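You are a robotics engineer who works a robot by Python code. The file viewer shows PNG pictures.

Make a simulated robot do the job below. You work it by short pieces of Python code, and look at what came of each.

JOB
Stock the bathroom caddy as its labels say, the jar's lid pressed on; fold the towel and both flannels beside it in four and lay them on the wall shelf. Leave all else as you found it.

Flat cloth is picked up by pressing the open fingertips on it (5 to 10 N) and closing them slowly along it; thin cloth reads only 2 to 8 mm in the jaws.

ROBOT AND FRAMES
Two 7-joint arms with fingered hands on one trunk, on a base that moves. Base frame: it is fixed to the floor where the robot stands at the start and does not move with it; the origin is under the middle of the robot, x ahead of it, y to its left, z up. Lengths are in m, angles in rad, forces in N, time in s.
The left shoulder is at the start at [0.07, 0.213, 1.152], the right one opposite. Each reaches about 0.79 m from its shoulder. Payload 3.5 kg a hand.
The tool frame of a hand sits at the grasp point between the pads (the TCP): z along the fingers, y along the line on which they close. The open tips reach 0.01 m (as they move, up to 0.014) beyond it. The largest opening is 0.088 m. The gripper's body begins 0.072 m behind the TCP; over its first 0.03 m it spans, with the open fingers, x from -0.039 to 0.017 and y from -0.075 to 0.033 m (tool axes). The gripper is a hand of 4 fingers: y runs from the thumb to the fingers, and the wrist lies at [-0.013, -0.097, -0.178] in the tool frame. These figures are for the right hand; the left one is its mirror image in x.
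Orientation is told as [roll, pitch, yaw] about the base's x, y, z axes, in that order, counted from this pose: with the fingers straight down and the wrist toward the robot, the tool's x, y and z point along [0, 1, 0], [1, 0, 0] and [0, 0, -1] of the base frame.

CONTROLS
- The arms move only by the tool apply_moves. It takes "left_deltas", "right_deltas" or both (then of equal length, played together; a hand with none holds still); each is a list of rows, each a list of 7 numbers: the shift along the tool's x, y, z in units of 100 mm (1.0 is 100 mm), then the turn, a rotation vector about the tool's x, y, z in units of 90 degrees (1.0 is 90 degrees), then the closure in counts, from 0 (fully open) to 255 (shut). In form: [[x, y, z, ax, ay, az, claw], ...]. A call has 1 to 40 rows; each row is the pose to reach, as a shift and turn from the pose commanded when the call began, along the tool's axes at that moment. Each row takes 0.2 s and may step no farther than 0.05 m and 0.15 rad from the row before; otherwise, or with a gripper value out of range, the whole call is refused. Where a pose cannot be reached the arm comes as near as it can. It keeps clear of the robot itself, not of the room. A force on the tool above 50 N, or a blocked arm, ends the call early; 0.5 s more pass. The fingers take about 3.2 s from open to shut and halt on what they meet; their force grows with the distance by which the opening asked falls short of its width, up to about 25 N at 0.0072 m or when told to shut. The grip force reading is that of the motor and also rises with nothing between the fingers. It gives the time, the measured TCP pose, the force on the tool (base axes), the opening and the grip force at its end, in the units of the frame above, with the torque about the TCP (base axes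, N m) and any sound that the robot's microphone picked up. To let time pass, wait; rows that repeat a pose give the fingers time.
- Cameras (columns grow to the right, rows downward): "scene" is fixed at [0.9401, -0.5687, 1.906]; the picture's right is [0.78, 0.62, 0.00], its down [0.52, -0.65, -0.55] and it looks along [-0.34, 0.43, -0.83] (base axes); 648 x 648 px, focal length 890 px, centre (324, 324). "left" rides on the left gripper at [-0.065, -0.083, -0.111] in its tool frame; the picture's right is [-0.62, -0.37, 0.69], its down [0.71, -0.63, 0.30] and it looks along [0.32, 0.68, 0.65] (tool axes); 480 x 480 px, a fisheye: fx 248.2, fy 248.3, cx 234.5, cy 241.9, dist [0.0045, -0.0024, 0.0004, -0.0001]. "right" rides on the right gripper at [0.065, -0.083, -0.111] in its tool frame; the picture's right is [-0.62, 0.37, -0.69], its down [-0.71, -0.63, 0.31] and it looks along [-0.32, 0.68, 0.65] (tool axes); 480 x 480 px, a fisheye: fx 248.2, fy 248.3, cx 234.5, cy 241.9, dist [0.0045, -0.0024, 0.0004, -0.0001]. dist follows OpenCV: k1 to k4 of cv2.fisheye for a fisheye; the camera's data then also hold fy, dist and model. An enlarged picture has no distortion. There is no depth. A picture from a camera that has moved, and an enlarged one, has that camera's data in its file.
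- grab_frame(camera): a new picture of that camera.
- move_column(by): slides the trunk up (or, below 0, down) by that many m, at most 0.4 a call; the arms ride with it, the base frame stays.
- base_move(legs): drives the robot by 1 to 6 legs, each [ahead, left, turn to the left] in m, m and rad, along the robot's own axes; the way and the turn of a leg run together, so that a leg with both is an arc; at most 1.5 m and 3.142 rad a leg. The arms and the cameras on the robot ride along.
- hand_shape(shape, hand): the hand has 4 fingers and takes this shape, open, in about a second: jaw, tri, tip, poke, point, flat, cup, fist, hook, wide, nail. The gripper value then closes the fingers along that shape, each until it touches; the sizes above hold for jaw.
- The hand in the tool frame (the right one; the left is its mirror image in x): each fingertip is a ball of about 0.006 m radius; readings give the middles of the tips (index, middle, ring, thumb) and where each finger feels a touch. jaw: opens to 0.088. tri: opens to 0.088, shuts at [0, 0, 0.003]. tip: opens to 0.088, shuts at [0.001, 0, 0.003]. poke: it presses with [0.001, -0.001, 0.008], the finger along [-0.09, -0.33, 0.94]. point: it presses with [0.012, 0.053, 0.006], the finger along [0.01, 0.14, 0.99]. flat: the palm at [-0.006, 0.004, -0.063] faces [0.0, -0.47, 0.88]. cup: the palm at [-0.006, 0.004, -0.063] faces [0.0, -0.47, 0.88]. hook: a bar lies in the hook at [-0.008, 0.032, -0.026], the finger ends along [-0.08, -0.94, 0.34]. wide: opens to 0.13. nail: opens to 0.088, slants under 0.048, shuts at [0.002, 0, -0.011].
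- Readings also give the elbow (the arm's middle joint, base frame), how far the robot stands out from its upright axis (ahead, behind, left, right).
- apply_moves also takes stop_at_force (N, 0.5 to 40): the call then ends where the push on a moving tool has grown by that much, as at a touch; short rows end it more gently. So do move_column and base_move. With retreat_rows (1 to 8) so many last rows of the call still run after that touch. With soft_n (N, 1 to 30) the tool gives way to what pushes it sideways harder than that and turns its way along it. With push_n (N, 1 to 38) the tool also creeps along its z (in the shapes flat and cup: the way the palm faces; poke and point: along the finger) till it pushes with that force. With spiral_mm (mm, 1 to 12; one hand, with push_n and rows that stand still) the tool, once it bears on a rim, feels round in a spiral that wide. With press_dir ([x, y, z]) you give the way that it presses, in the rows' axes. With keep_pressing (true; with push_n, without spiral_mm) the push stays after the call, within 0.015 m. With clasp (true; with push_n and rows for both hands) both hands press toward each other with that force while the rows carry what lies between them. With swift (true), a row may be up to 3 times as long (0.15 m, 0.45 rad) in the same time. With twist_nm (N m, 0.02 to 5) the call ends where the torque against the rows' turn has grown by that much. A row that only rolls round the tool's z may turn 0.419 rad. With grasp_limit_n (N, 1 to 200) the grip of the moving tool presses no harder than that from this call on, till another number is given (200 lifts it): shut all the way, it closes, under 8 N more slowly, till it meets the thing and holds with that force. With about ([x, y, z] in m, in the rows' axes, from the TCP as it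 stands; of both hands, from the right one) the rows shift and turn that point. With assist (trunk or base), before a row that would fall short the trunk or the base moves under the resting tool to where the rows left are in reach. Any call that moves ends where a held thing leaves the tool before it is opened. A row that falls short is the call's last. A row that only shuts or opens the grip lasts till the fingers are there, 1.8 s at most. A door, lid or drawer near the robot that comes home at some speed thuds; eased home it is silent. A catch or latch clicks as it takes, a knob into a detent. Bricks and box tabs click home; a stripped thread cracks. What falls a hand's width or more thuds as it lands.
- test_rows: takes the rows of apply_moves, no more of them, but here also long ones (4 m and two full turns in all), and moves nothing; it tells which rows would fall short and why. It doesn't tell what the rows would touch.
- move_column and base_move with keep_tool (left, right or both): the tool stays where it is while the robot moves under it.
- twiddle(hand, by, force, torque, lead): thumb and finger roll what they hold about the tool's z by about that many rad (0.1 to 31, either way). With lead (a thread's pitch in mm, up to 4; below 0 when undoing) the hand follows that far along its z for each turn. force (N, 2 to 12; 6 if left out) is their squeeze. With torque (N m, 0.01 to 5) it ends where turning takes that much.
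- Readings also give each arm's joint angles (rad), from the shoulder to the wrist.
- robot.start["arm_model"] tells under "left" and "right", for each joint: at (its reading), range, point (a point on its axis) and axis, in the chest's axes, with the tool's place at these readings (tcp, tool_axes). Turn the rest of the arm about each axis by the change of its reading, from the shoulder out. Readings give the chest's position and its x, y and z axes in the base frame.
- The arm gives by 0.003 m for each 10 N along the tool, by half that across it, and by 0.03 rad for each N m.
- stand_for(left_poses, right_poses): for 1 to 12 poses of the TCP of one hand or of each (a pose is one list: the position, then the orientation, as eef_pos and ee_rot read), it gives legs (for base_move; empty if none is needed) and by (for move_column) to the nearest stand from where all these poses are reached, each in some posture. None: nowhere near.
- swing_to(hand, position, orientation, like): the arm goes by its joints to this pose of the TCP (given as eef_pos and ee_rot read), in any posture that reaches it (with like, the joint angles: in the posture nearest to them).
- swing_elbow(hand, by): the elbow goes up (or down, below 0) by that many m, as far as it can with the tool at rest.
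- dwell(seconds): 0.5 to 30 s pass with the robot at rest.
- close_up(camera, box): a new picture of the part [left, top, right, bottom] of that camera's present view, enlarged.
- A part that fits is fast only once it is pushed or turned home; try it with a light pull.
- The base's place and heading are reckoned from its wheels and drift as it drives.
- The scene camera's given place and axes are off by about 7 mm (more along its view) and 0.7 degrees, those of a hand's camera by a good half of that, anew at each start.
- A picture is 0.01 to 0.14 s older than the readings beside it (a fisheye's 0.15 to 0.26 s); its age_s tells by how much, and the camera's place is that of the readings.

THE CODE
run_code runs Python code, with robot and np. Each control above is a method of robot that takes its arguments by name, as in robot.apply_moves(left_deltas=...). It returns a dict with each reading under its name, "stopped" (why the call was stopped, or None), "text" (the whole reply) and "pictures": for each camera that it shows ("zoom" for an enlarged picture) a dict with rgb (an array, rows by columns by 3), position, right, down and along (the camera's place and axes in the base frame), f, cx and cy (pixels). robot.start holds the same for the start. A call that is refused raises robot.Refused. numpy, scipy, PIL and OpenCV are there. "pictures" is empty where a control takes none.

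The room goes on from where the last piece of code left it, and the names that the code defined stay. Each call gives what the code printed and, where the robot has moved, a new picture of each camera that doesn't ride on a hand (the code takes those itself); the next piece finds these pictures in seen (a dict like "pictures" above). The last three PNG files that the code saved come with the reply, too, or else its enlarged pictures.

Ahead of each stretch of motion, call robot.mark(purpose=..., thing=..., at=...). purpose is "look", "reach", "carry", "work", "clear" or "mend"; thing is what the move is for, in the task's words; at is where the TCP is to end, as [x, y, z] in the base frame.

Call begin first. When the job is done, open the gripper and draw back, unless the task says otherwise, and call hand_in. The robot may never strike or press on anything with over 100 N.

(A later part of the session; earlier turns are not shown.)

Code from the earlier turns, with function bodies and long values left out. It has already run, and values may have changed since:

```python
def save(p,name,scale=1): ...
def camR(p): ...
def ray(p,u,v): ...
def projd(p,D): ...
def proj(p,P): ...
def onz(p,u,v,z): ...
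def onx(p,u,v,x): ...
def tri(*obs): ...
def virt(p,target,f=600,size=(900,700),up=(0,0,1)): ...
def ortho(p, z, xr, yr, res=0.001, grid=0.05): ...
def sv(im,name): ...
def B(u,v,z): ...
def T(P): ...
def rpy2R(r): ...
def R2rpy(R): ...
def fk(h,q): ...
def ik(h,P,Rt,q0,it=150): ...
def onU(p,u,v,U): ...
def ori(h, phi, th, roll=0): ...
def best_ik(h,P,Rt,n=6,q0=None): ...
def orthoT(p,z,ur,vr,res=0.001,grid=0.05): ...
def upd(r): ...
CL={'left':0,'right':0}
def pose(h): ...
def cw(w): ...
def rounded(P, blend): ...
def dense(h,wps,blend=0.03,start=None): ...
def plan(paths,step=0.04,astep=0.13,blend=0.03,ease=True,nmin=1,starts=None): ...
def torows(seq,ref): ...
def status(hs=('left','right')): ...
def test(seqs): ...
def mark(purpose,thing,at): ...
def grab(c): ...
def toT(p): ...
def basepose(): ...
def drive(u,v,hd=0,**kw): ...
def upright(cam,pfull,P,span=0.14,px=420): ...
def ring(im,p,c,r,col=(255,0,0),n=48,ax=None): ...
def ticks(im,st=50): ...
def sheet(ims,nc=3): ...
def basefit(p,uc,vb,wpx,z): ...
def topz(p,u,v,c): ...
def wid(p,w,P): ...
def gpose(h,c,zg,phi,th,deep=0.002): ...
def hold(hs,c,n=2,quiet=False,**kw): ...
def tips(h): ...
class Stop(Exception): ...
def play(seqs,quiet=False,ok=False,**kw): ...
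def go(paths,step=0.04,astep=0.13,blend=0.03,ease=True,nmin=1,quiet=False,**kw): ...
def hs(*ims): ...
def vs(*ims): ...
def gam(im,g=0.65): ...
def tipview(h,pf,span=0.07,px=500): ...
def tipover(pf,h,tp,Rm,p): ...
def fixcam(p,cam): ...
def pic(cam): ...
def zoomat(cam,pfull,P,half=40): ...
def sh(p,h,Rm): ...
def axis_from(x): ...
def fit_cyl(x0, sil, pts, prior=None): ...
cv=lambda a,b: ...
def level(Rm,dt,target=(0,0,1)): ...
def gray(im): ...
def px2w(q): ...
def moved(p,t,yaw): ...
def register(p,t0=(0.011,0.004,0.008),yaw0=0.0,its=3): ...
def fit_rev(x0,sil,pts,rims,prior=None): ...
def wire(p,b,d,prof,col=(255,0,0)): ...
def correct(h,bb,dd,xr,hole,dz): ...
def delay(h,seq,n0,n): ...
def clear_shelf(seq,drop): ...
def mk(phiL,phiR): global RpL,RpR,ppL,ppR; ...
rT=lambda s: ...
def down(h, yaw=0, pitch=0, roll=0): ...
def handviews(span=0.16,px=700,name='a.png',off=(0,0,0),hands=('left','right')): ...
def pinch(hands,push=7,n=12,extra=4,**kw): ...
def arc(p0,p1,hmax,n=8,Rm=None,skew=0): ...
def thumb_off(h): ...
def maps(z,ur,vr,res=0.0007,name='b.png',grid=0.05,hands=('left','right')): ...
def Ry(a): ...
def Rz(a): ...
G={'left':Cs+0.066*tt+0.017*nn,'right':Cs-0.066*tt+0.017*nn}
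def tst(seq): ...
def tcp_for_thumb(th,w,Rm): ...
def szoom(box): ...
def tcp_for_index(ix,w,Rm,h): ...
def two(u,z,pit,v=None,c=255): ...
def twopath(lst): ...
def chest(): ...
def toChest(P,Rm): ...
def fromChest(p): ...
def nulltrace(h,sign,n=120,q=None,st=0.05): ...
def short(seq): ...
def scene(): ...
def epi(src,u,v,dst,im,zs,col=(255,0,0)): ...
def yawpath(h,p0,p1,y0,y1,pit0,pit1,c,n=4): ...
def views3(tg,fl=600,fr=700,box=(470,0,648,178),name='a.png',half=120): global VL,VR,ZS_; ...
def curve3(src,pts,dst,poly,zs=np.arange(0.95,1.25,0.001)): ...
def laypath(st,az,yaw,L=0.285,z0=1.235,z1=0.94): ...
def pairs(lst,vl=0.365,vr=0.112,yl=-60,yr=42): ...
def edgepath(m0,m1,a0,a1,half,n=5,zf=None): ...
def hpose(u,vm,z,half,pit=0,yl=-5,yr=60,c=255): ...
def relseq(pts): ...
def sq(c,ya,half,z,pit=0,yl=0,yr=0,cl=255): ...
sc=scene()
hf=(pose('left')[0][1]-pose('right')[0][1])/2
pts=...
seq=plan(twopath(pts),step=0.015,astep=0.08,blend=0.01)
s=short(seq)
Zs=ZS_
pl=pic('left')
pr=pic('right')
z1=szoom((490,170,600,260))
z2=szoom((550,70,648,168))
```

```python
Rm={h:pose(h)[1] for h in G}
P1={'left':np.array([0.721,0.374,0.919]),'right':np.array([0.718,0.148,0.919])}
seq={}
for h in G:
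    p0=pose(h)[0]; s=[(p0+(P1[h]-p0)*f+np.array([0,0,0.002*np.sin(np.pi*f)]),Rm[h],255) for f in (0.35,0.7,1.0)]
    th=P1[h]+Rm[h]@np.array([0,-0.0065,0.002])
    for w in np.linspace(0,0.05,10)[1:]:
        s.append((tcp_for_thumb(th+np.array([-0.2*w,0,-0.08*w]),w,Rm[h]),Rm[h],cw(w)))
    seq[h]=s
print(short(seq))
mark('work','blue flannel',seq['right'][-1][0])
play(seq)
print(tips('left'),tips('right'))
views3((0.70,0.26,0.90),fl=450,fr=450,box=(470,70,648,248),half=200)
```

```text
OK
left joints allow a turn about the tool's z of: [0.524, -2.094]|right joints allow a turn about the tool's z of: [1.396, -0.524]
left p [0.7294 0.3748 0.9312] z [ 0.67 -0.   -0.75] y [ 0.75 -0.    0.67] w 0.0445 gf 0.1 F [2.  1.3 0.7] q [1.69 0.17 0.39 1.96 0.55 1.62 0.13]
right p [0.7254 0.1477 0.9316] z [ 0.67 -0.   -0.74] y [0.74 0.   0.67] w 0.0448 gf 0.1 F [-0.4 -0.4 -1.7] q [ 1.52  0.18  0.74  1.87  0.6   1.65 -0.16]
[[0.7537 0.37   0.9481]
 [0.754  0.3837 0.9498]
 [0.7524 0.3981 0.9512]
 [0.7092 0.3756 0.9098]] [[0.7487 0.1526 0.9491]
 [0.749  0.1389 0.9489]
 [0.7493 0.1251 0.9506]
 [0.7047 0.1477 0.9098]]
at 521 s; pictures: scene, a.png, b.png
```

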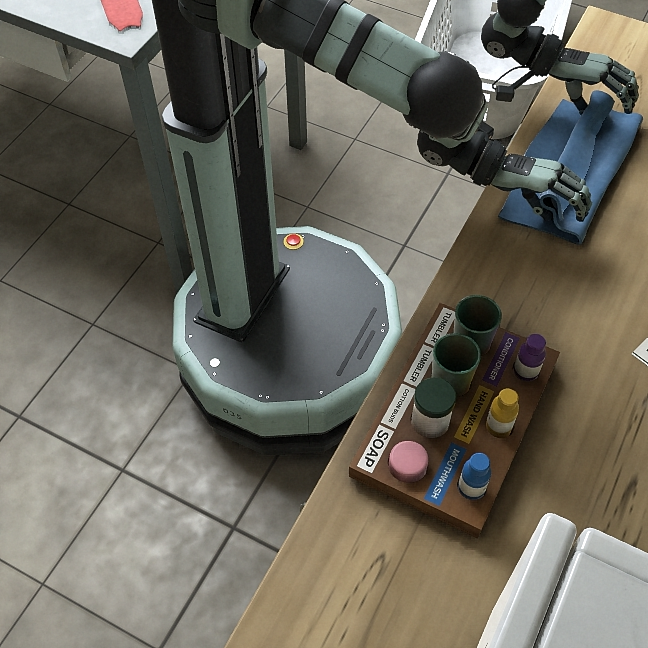

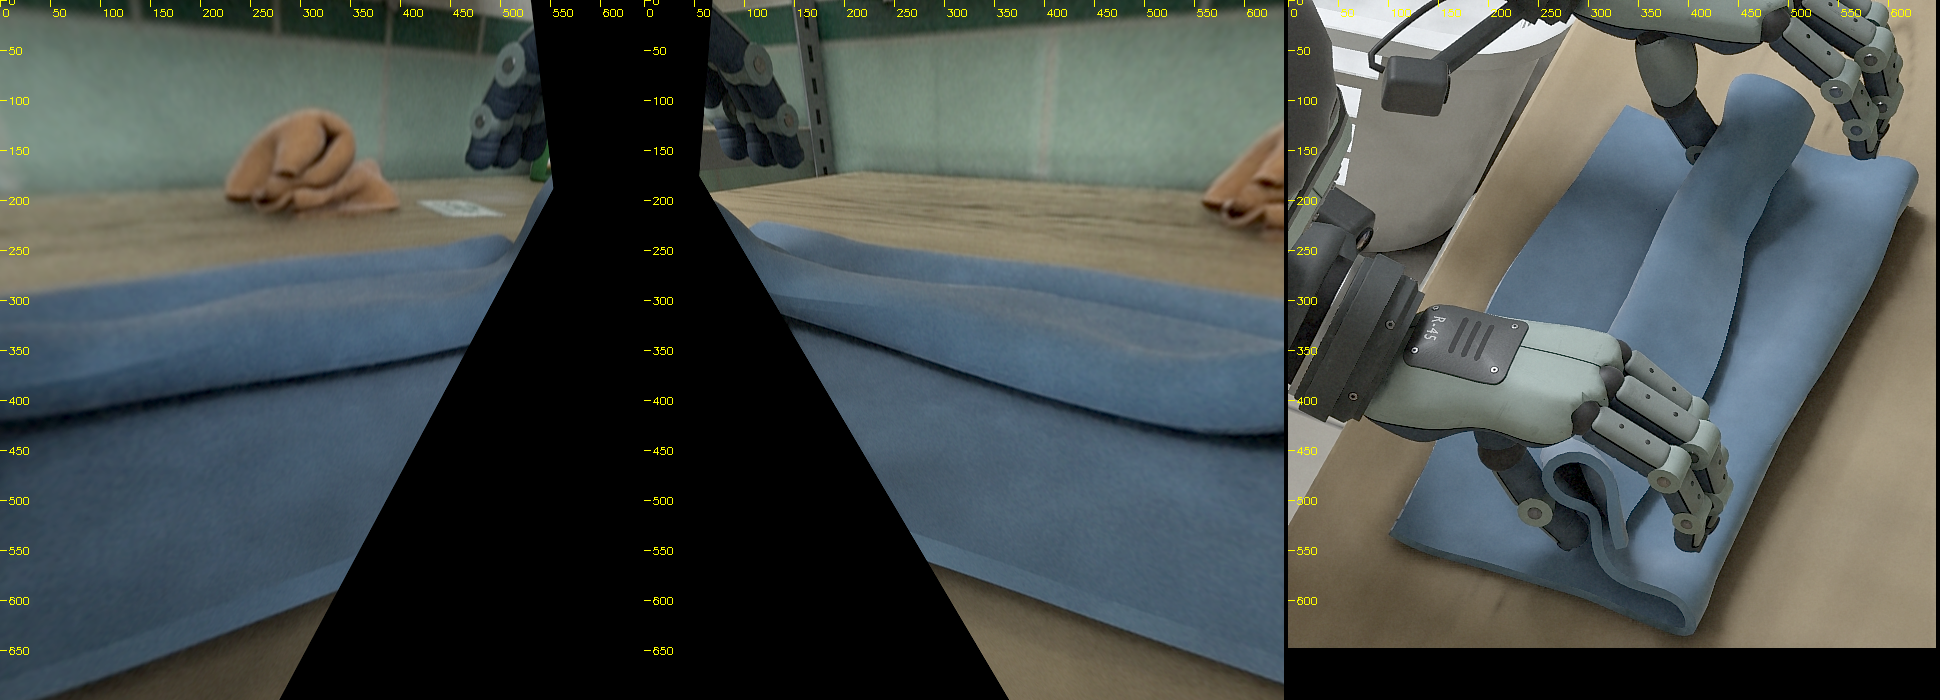

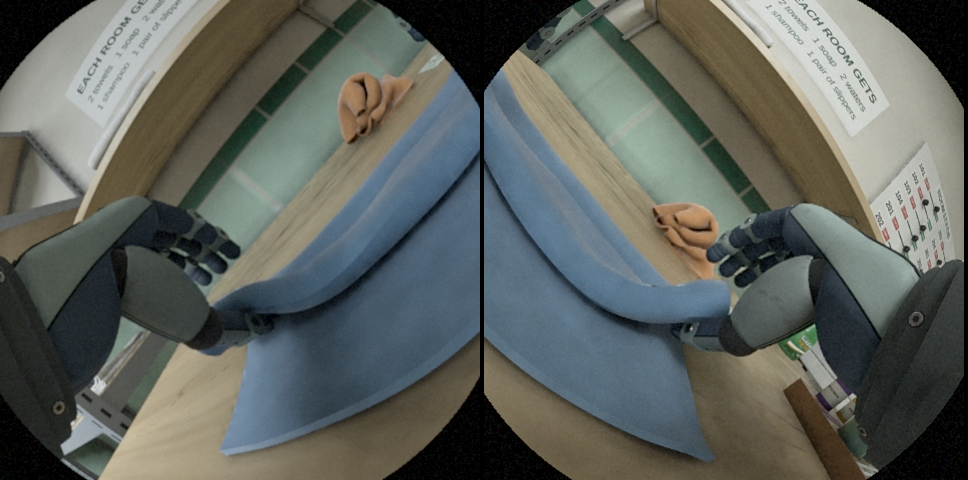

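```python
def idxpose(h,ix,w,pit): 
    Rm=Ry(pit)@down(h,0); return (tcp_for_index(ix,w,Rm,h),Rm,cw(w))
VH={'left':0.370,'right':0.153}; DU={'left':0.003,'right':0.0}
wp={h:[idxpose(h,(0.748+DU[h],VH[h],0.932),0.042,22),idxpose(h,(0.738+DU[h],VH[h],0.9085),0.04,-4)] for h in G}
seq=plan(wp,step=0.015,astep=0.11,blend=0.005)
for h in G:
    print(h,[ (np.round(p+Rm@np.array([0,-(0.088*(1-c/255)/2+0.0065),0.002]),3)[[0,2]].tolist()) for p,Rm,c in seq[h]])
s=short(seq); print(s)
if s=='OK':
    mark('work','blue flannel',seq['right'][-1][0])
    play(seq)
    print(tips('left'),tips('right'))
    views3((0.70,0.26,0.90),fl=450,fr=450,box=(470,70,648,248),half=200)
```

```text
left [[0.706, 0.909], [0.704, 0.91], [0.702, 0.911], [0.7, 0.912], [0.697, 0.912], [0.695, 0.913], [0.693, 0.913], [0.69, 0.913], [0.689, 0.913], [0.689, 0.913]]
right [[0.702, 0.909], [0.7, 0.91], [0.698, 0.911], [0.697, 0.912], [0.694, 0.912], [0.692, 0.913], [0.69, 0.913], [0.687, 0.913], [0.686, 0.913], [0.686, 0.913]]
OK
left joints allow a turn about the tool's z of: [4.189, -1.92]|right joints allow a turn about the tool's z of: [1.222, -2.793]
left p [0.7157 0.3744 0.9138] z [-0.07 -0.   -1.  ] y [ 1.    0.   -0.07] w 0.04 gf 0.0 F [ 0.7 -0.   0.2] q [2.06 0.05 0.23 1.9  0.25 0.41 0.04]
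right p [0.7127 0.1484 0.9133] z [-0.07 -0.   -1.  ] y [ 1.    0.   -0.07] w 0.0406 gf 0.1 F [ 0.  -0.8  0.9] q [ 1.46  0.39  1.35  1.71  1.14  0.69 -0.35]
[[0.7409 0.3691 0.9075]
 [0.741  0.3837 0.9085]
 [0.7419 0.3969 0.9119]
 [0.6884 0.3744 0.912 ]] [[0.7389 0.1532 0.908 ]
 [0.7378 0.1397 0.908 ]
 [0.7388 0.1255 0.9113]
 [0.6857 0.1481 0.9131]]
at 524 s; pictures: scene, a.png, b.png
```

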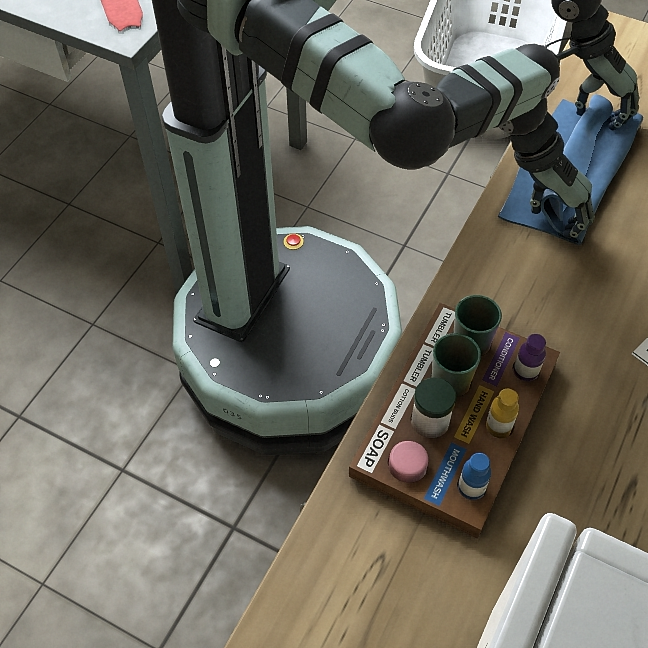

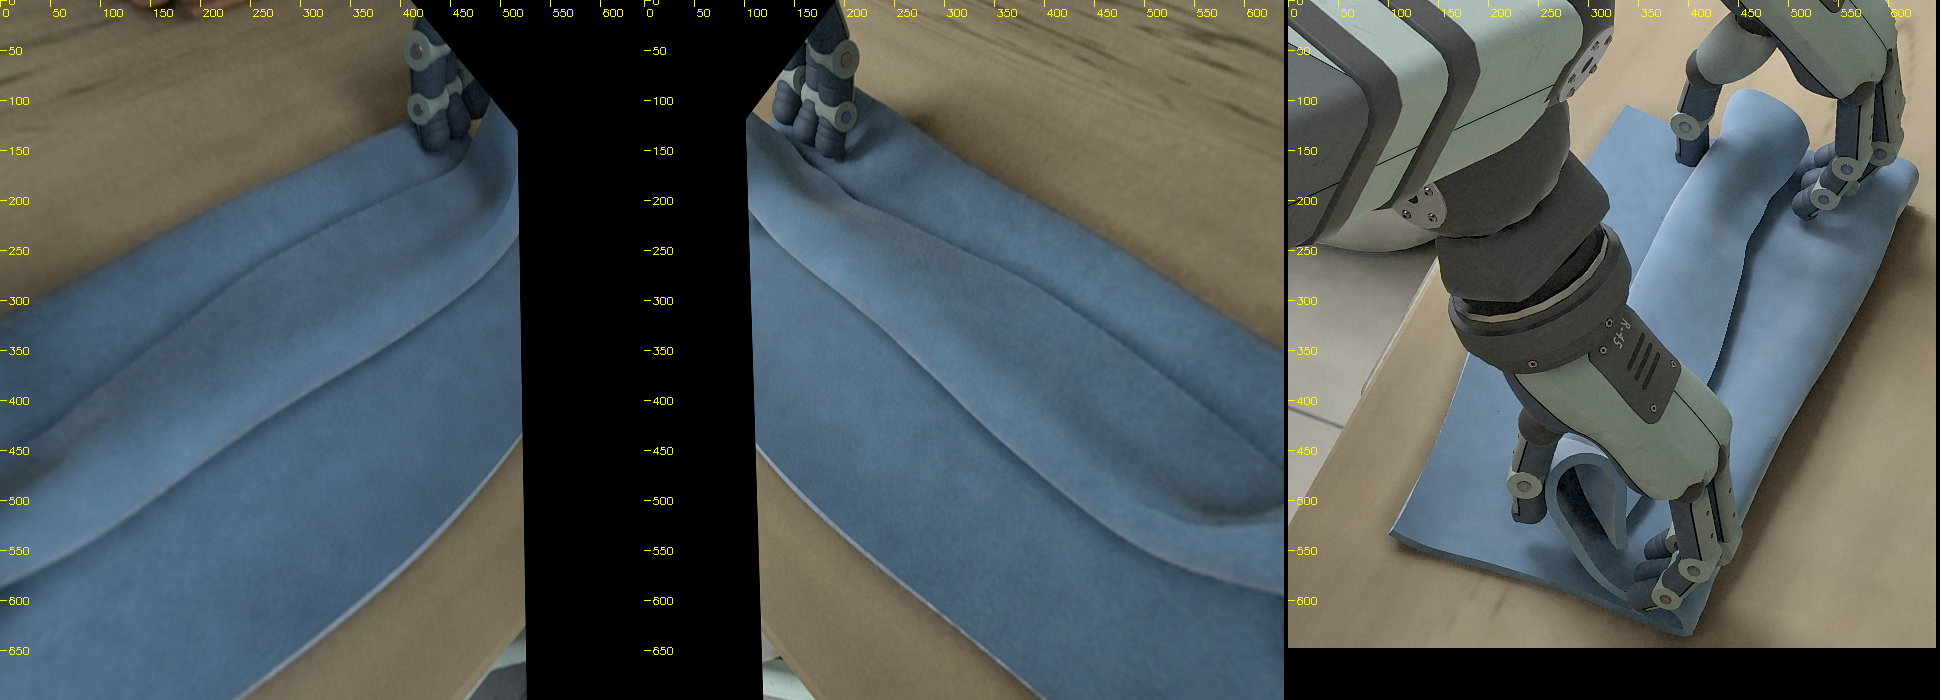

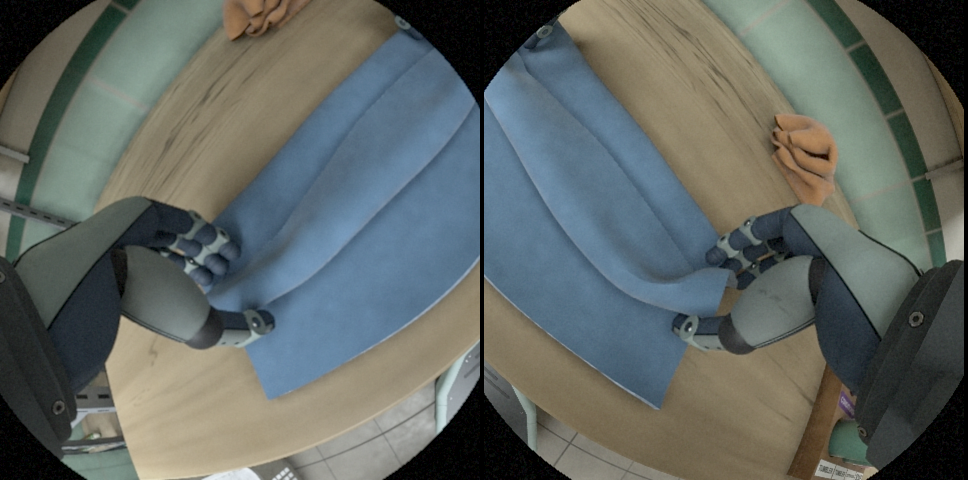

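```python
wp={h:[idxpose(h,(0.718+DU[h],VH[h],0.9095),0.06,-4),idxpose(h,(0.695+DU[h],VH[h],0.912),0.075,-5)] for h in G}
seq=plan(wp,step=0.01,astep=0.11,blend=0.005)
s=short(seq); print(s,len(seq['left']))
if s=='OK':
    mark('work','blue flannel',seq['right'][-1][0])
    play(seq)
    print(tips('left'),tips('right'))
    views3((0.68,0.26,0.90),fl=450,fr=450,box=(470,70,648,248),half=200)
```

```text
OK 9
left joints allow a turn about the tool's z of: [3.665, -4.014]|right joints allow a turn about the tool's z of: [1.571, -3.665]
left p [0.6545 0.3745 0.9182] z [-0.09  0.   -1.  ] y [ 1.    0.   -0.09] w 0.0758 gf 0.1 F [ 0.5 -0.2 -0.1] q [2.11 0.04 0.25 2.12 0.3  0.56 0.12]
right p [0.6519 0.1481 0.919 ] z [-0.08  0.   -1.  ] y [ 1.    0.   -0.08] w 0.0752 gf 0.0 F [ 0.4 -0.8  0.7] q [ 1.56  0.37  1.21  1.96  1.23  0.71 -0.01]
[[0.6969 0.3696 0.9105]
 [0.6974 0.3846 0.9114]
 [0.6979 0.398  0.9129]
 [0.6105 0.3761 0.9186]] [[0.6947 0.1527 0.9111]
 [0.6958 0.1378 0.9131]
 [0.6944 0.1247 0.9157]
 [0.6084 0.1479 0.9197]]
at 526 s; pictures: scene, a.png, b.png
```

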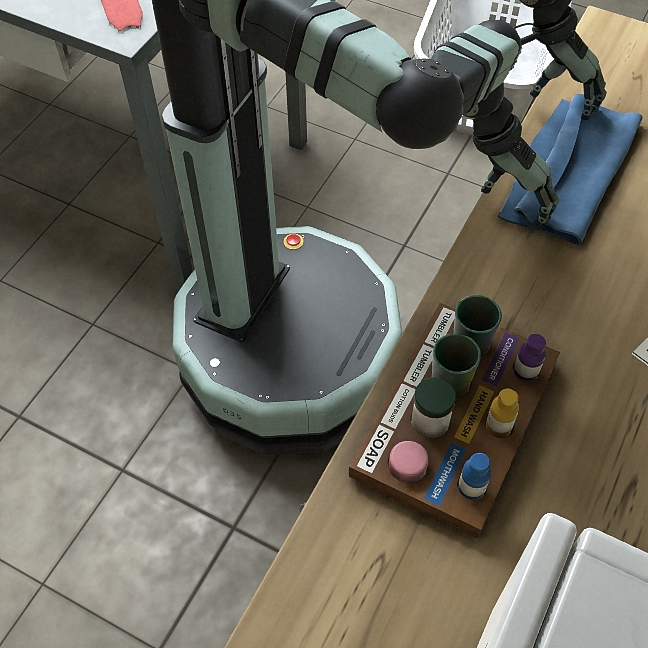

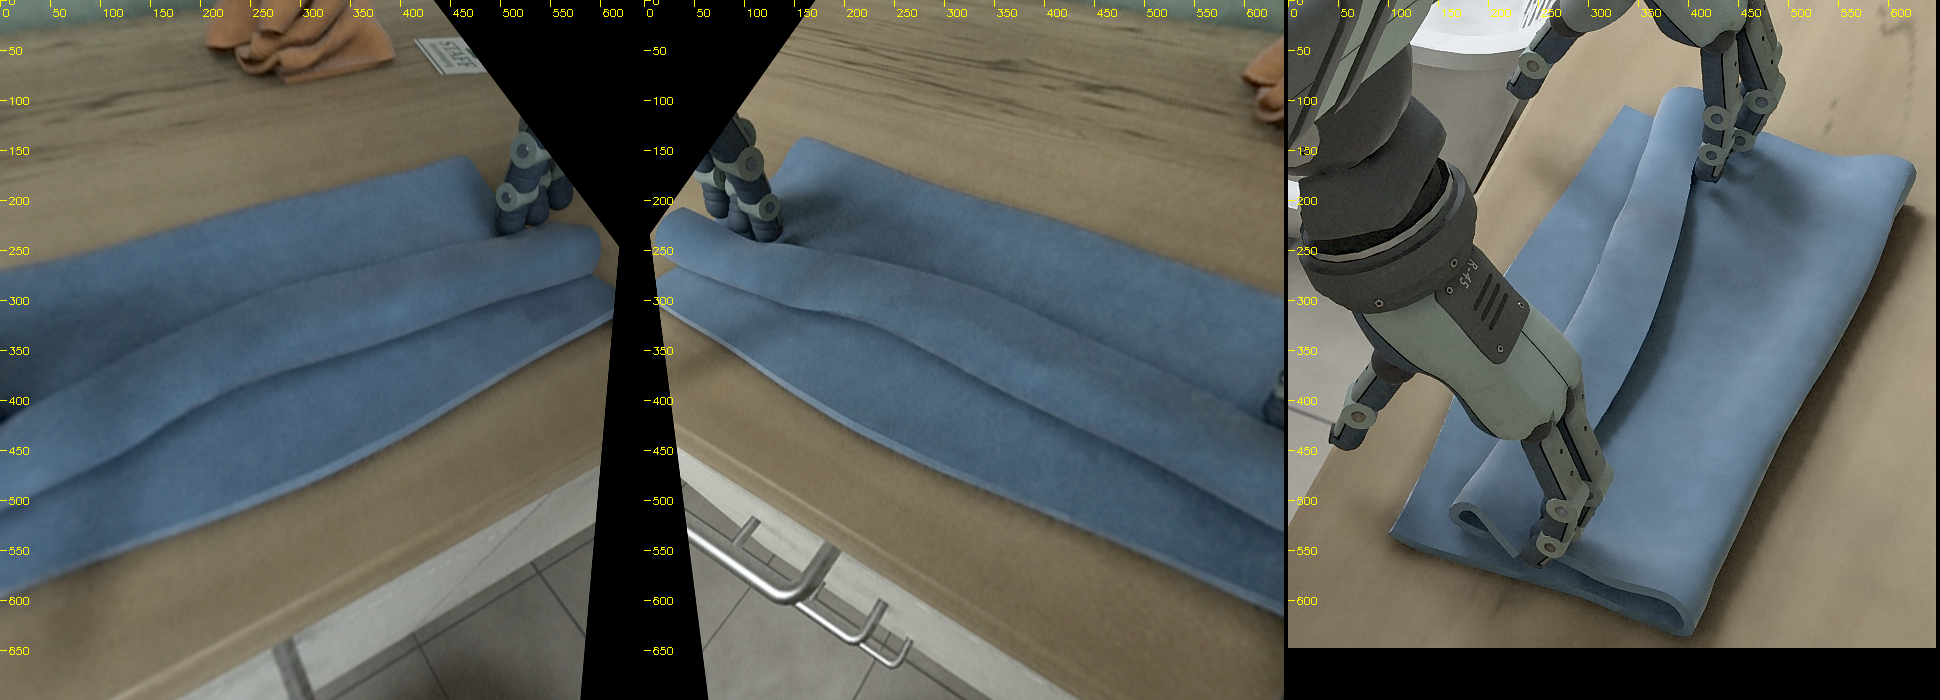

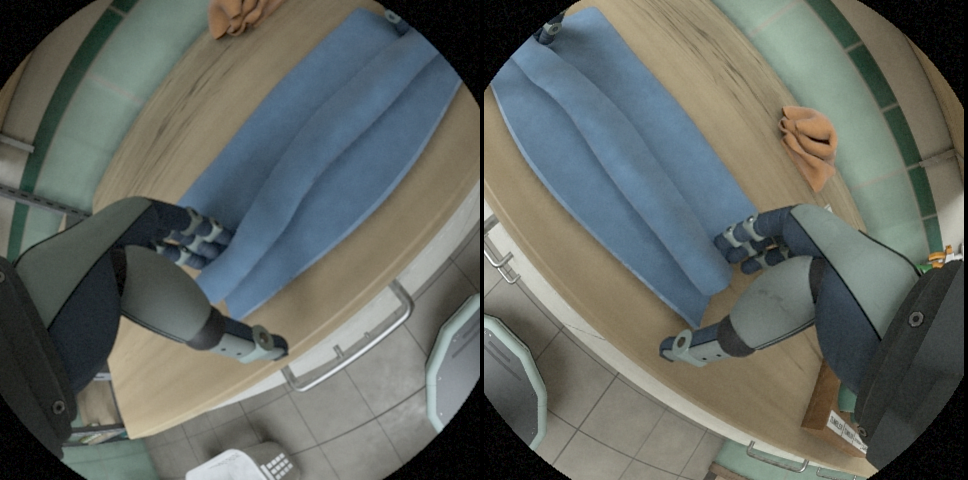

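```python
wp={h:[idxpose(h,(0.668+DU[h],VH[h],0.912),0.075,-5),idxpose(h,(0.640+DU[h],VH[h],0.915),0.07,-5)] for h in G}
seq=plan(wp,step=0.011,astep=0.11,blend=0.005)
s=short(seq); print(s,len(seq['left']))
if s=='OK':
    mark('work','blue flannel',seq['right'][-1][0])
    play(seq)
    print(tips('left'),tips('right'))
    views3((0.68,0.26,0.90),fl=450,fr=450,box=(470,70,648,248),half=200)
```

```text
OK 7
left joints allow a turn about the tool's z of: [0.0, -3.665]|right joints allow a turn about the tool's z of: [3.665, -3.491]
left p [0.603  0.3751 0.922 ] z [-0.09  0.   -1.  ] y [ 1.    0.   -0.09] w 0.0691 gf 0.1 F [ 0.3 -0.4  0.1] q [2.12 0.   0.27 2.3  0.36 0.71 0.24]
right p [0.5998 0.1474 0.9223] z [-0.09 -0.   -1.  ] y [ 1.    0.   -0.09] w 0.0704 gf 0.1 F [ 0.5 -1.   0.6] q [1.73 0.21 0.99 2.16 1.22 0.69 0.37]
[[0.6436 0.3696 0.9159]
 [0.6435 0.3841 0.9159]
 [0.6435 0.3983 0.9177]
 [0.5613 0.3744 0.9226]] [[0.6399 0.1523 0.9159]
 [0.6409 0.1387 0.9159]
 [0.6404 0.1241 0.9184]
 [0.5575 0.1478 0.9232]]
at 528 s; pictures: scene, a.png, b.png
```

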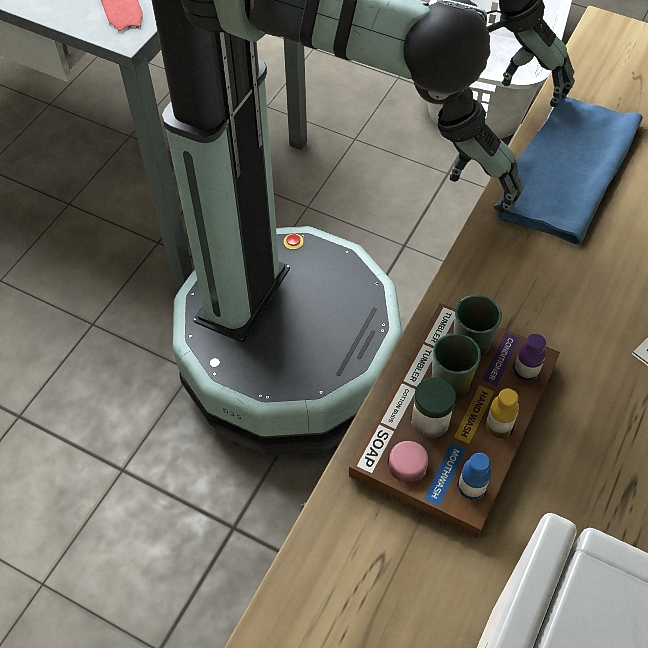

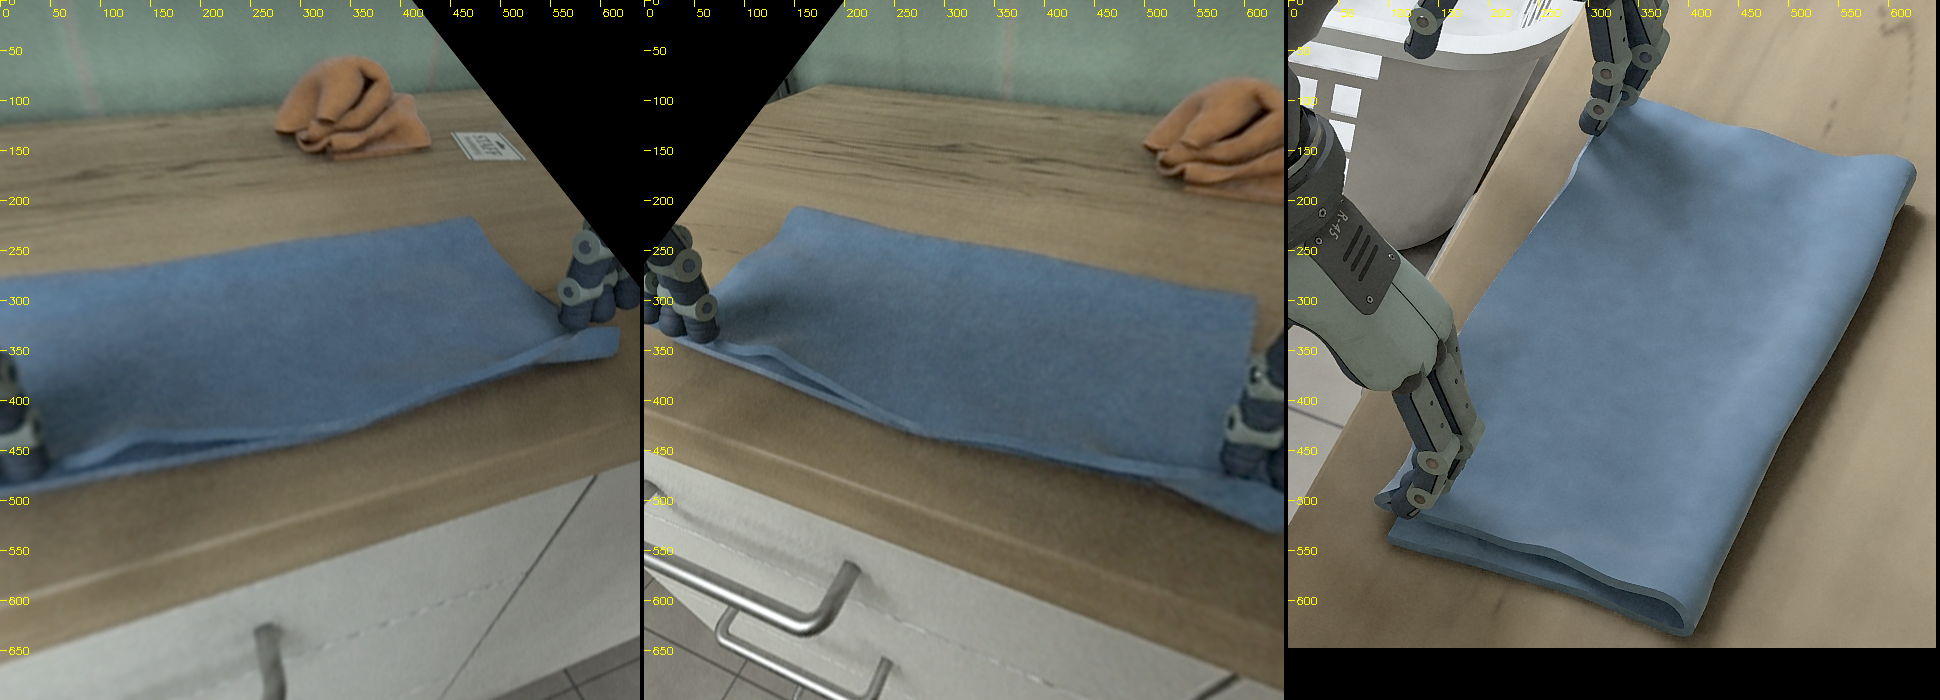

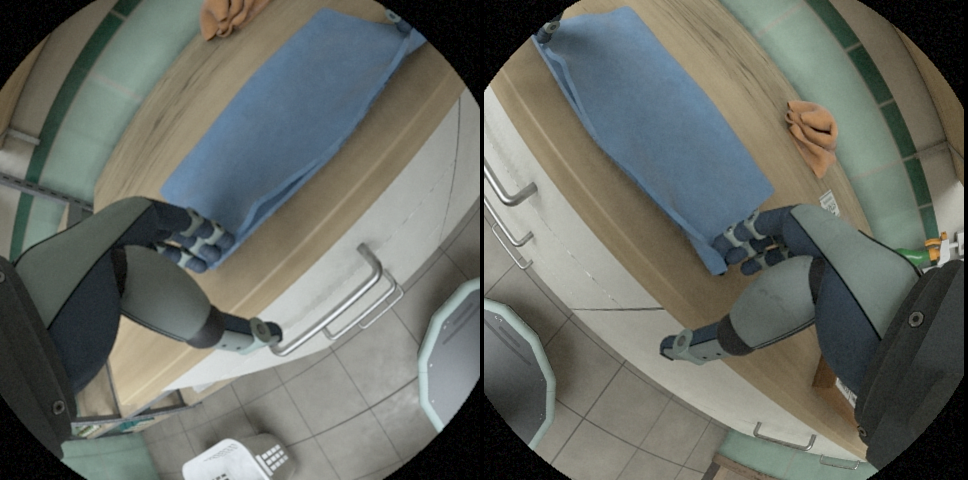

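```python
sc=scene(); zz=szoom((470,70,648,248))
pl=pic('left'); pr=pic('right')
ims=[gam(ortho(p,0.897,(0.58,0.82),(0.08,0.46),0.0006,0.05),g) for p,g in((zz,0.6),(pl,0.7),(pr,0.7))]
sv(hs(*ims),'a.png')
def lp(p,pit,cl,yaw=-90): return (np.array(p,float),Rz(yaw)@Ry(pit)@down('left',0),cl)
print(np.round(down('left',-90,-45),2), np.round(Rz(-90)@Ry(-45)@down('left',0),2))
wpL=[lp((0.61,0.378,0.96),-5,cw(0.06),-10),lp((0.68,0.38,0.975),0,cw(0.045),-60),lp((0.70,0.372,0.945),0,cw(0.038)),lp((0.70,0.372,0.91),0,cw(0.038)),
     lp((0.70,0.35,0.96),-10,255),lp((0.70,0.27,0.99),-25,255),lp((0.70,0.19,0.93),-45,255),lp((0.70,0.10,0.93),-10,100)]
sq_=plan({'left':wpL}); print(short(sq_),len(sq_['left']))
```

```text
[[ 1.    0.   -0.  ]
 [ 0.   -0.71  0.71]
 [ 0.   -0.71 -0.71]] [[ 1.    0.   -0.  ]
 [ 0.   -0.71  0.71]
 [ 0.   -0.71 -0.71]]
left hand would fall short: row 21.. (row 21..: joint 2 at its end (1 is at the shoulder) /27 27
at 528 s; pictures: scene, a.png
```

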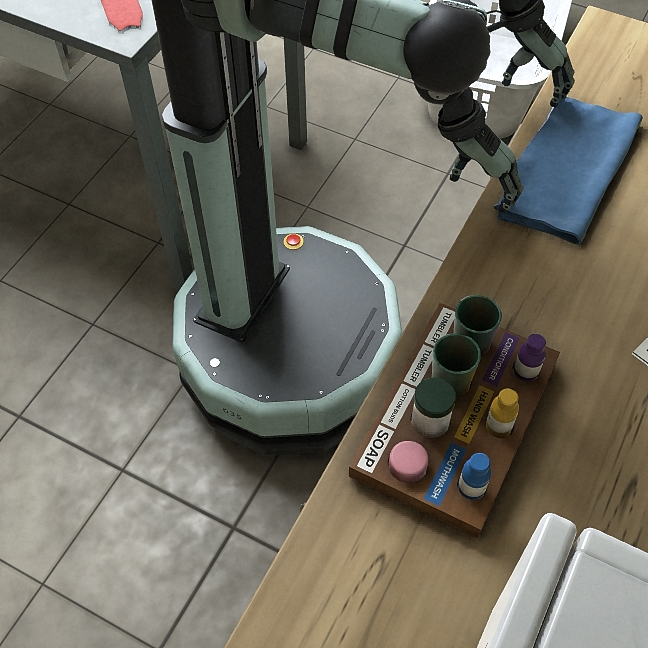

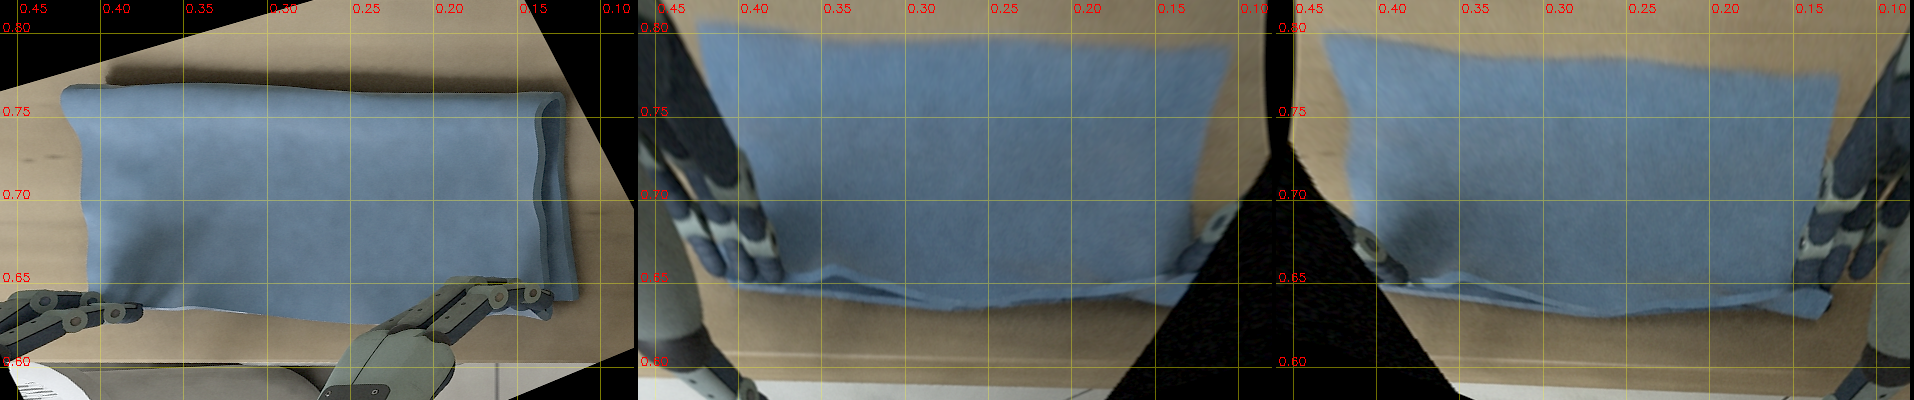

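```python
for d in (0.0,0.06,0.1,0.14):
  for pe in (-25,-35,-45):
    o=np.array([0,d,0])
    wpL=[lp((0.61,0.378,0.96),-5,cw(0.06),-10),lp(o+(0.68,0.38,0.975),0,cw(0.045),-60),lp(o+(0.70,0.372,0.945),0,cw(0.038)),lp(o+(0.70,0.372,0.91),0,cw(0.038)),
     lp(o+(0.70,0.35,0.96),-10,255),lp(o+(0.70,0.27,0.99),pe/2,255),lp(o+(0.70,0.19,0.93),pe,255),lp(o+(0.70,0.17,0.93),0,100),lp(o+(0.70,0.09,0.93),0,100)]
    sq_=plan({'left':wpL}); print(d,pe,short(sq_),len(sq_['left']))
```

```text
0.0 -25 OK 28
0.0 -35 OK 29
0.0 -45 left hand would fall short: row 22.. (row 22..: joint 2 at its end (1 is at the shoulder) /31 31
0.06 -25 OK 28
0.06 -35 OK 29
0.06 -45 OK 31
0.1 -25 OK 28
0.1 -35 OK 29
0.1 -45 OK 31
0.14 -25 OK 28
0.14 -35 OK 29
0.14 -45 OK 31
at 528 s; pictures: scene
```

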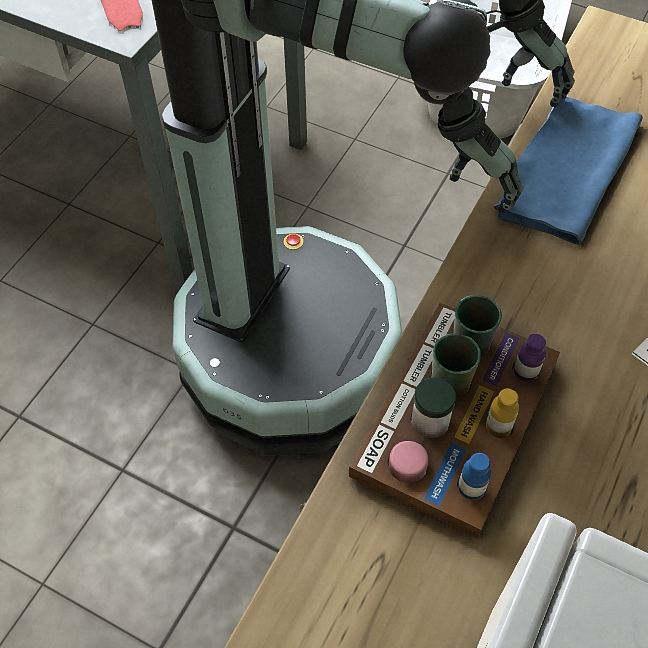

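```python
wpL=[lp((0.603,0.376,0.95),-5,cw(0.06),-4),lp((0.67,0.375,0.965),0,cw(0.045),-55),lp((0.696,0.371,0.935),0,cw(0.038))]
wpR=[(np.array((0.597,0.145,0.95)),down('right',0,-5),cw(0.06)),(np.array((0.60,0.02,0.985)),down('right',0,-5),cw(0.05))]
seq=plan({'left':wpL,'right':wpR},step=0.03); s=short(seq); print(s,len(seq['left']))
if s=='OK':
    mark('reach','blue flannel',(0.696,0.371,0.935))
    play(seq)
    zz=szoom((470,70,648,248)); pl=pic('left'); pr=pic('right')
    ims=[gam(ortho(p,0.897,(0.58,0.82),(0.08,0.46),0.0006,0.05),g) for p,g in((zz,0.6),(pl,0.7),(pr,0.7))]
    sv(hs(*ims),'a.png'); sv(hs(gam(pl['rgb']),gam(pr['rgb']),gam(zz['rgb'],0.6)),'b.png')
```

```text
OK 15
left joints allow a turn about the tool's z of: [2.269, -5.236]|right joints allow a turn about the tool's z of: [3.665, -3.491]
left p [0.6954 0.3709 0.9351] z [-0. -0. -1.] y [ 0. -1.  0.] w 0.039 gf 0.0 F [0.4 0.1 0. ] q [ 1.98  0.3   0.09  1.56 -0.5  -0.51 -1.56]
right p [0.5996 0.0196 0.9846] z [-0.09 -0.   -1.  ] y [ 1.    0.   -0.09] w 0.0499 gf 0.0 F [ 0.3 -0.9  0.5] q [ 2.    0.82  0.9   2.42  1.07  0.61 -0.11]
at 532 s; pictures: scene, a.png, b.png
```

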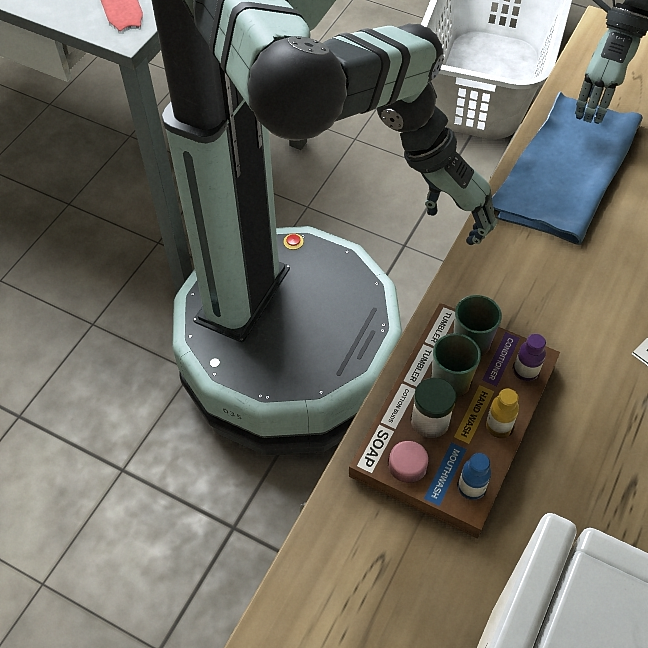

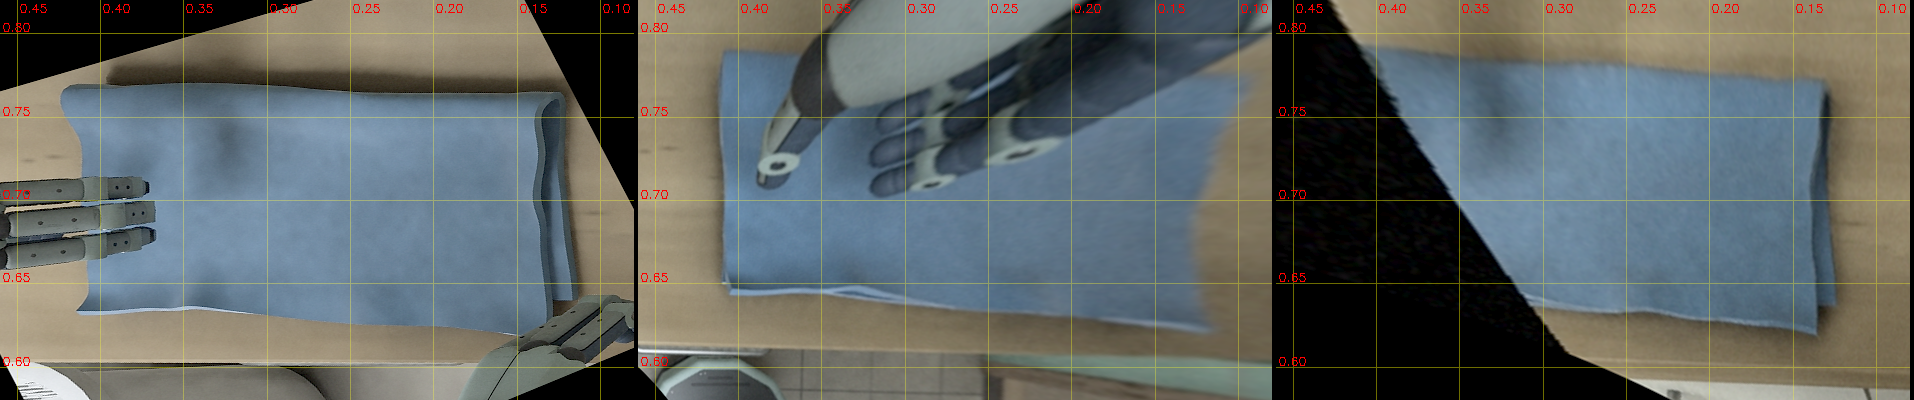

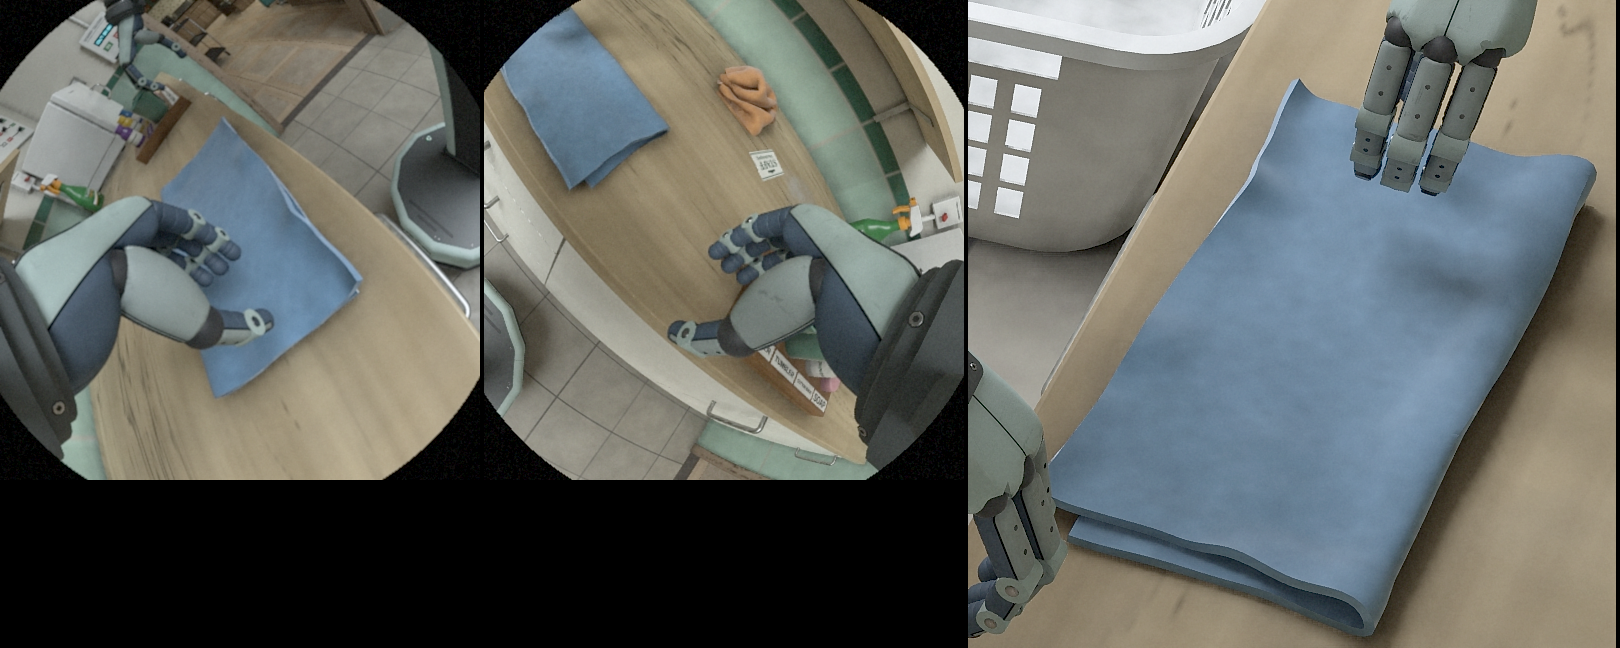

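```python
mark('reach','blue flannel',(0.702,0.375,0.905))
go({'left':[lp((0.702,0.375,0.922),0,cw(0.038)),lp((0.702,0.375,0.910),0,cw(0.038))]},step=0.012)
hold('left',CL['left'],6,push_n=7)
pinch(['left'],push=7,n=9)
views3((0.70,0.37,0.91),fl=700,fr=1500,box=(530,60,648,178),half=150)
```

```text
left joints allow a turn about the tool's z of: [2.443, -5.411]
left p [0.7024 0.3754 0.9101] z [ 0. -0. -1.] y [-0.01 -1.    0.  ] w 0.039 gf 0.1 F [ 0.7 -0.3  0.3] q [ 1.89  0.3   0.1   1.47 -0.51 -0.52 -1.58]
left p [0.7024 0.375  0.9052] z [ 0. -0. -1.] y [-0.01 -1.    0.  ] w 0.0384 gf 0.1 F [0.1 0.5 6.5] q [ 1.87  0.3   0.1   1.46 -0.52 -0.51 -1.58]
left [[-0.0008, 0.0107, 0.003], [0.0092, 0.0098, 0.0019], [0.0235, 0.0066, 0.001], [-0.0022, -0.0039, -0.0004]] None
None
left p [0.7028 0.3745 0.9042] z [ 0.01 -0.01 -1.  ] y [-0.01 -1.    0.  ] w 0.0096 gf 25.0 F [1.  0.  7.6] q [ 1.87  0.3   0.1   1.45 -0.52 -0.51 -1.58]
at 538 s; pictures: scene, a.png, b.png
```

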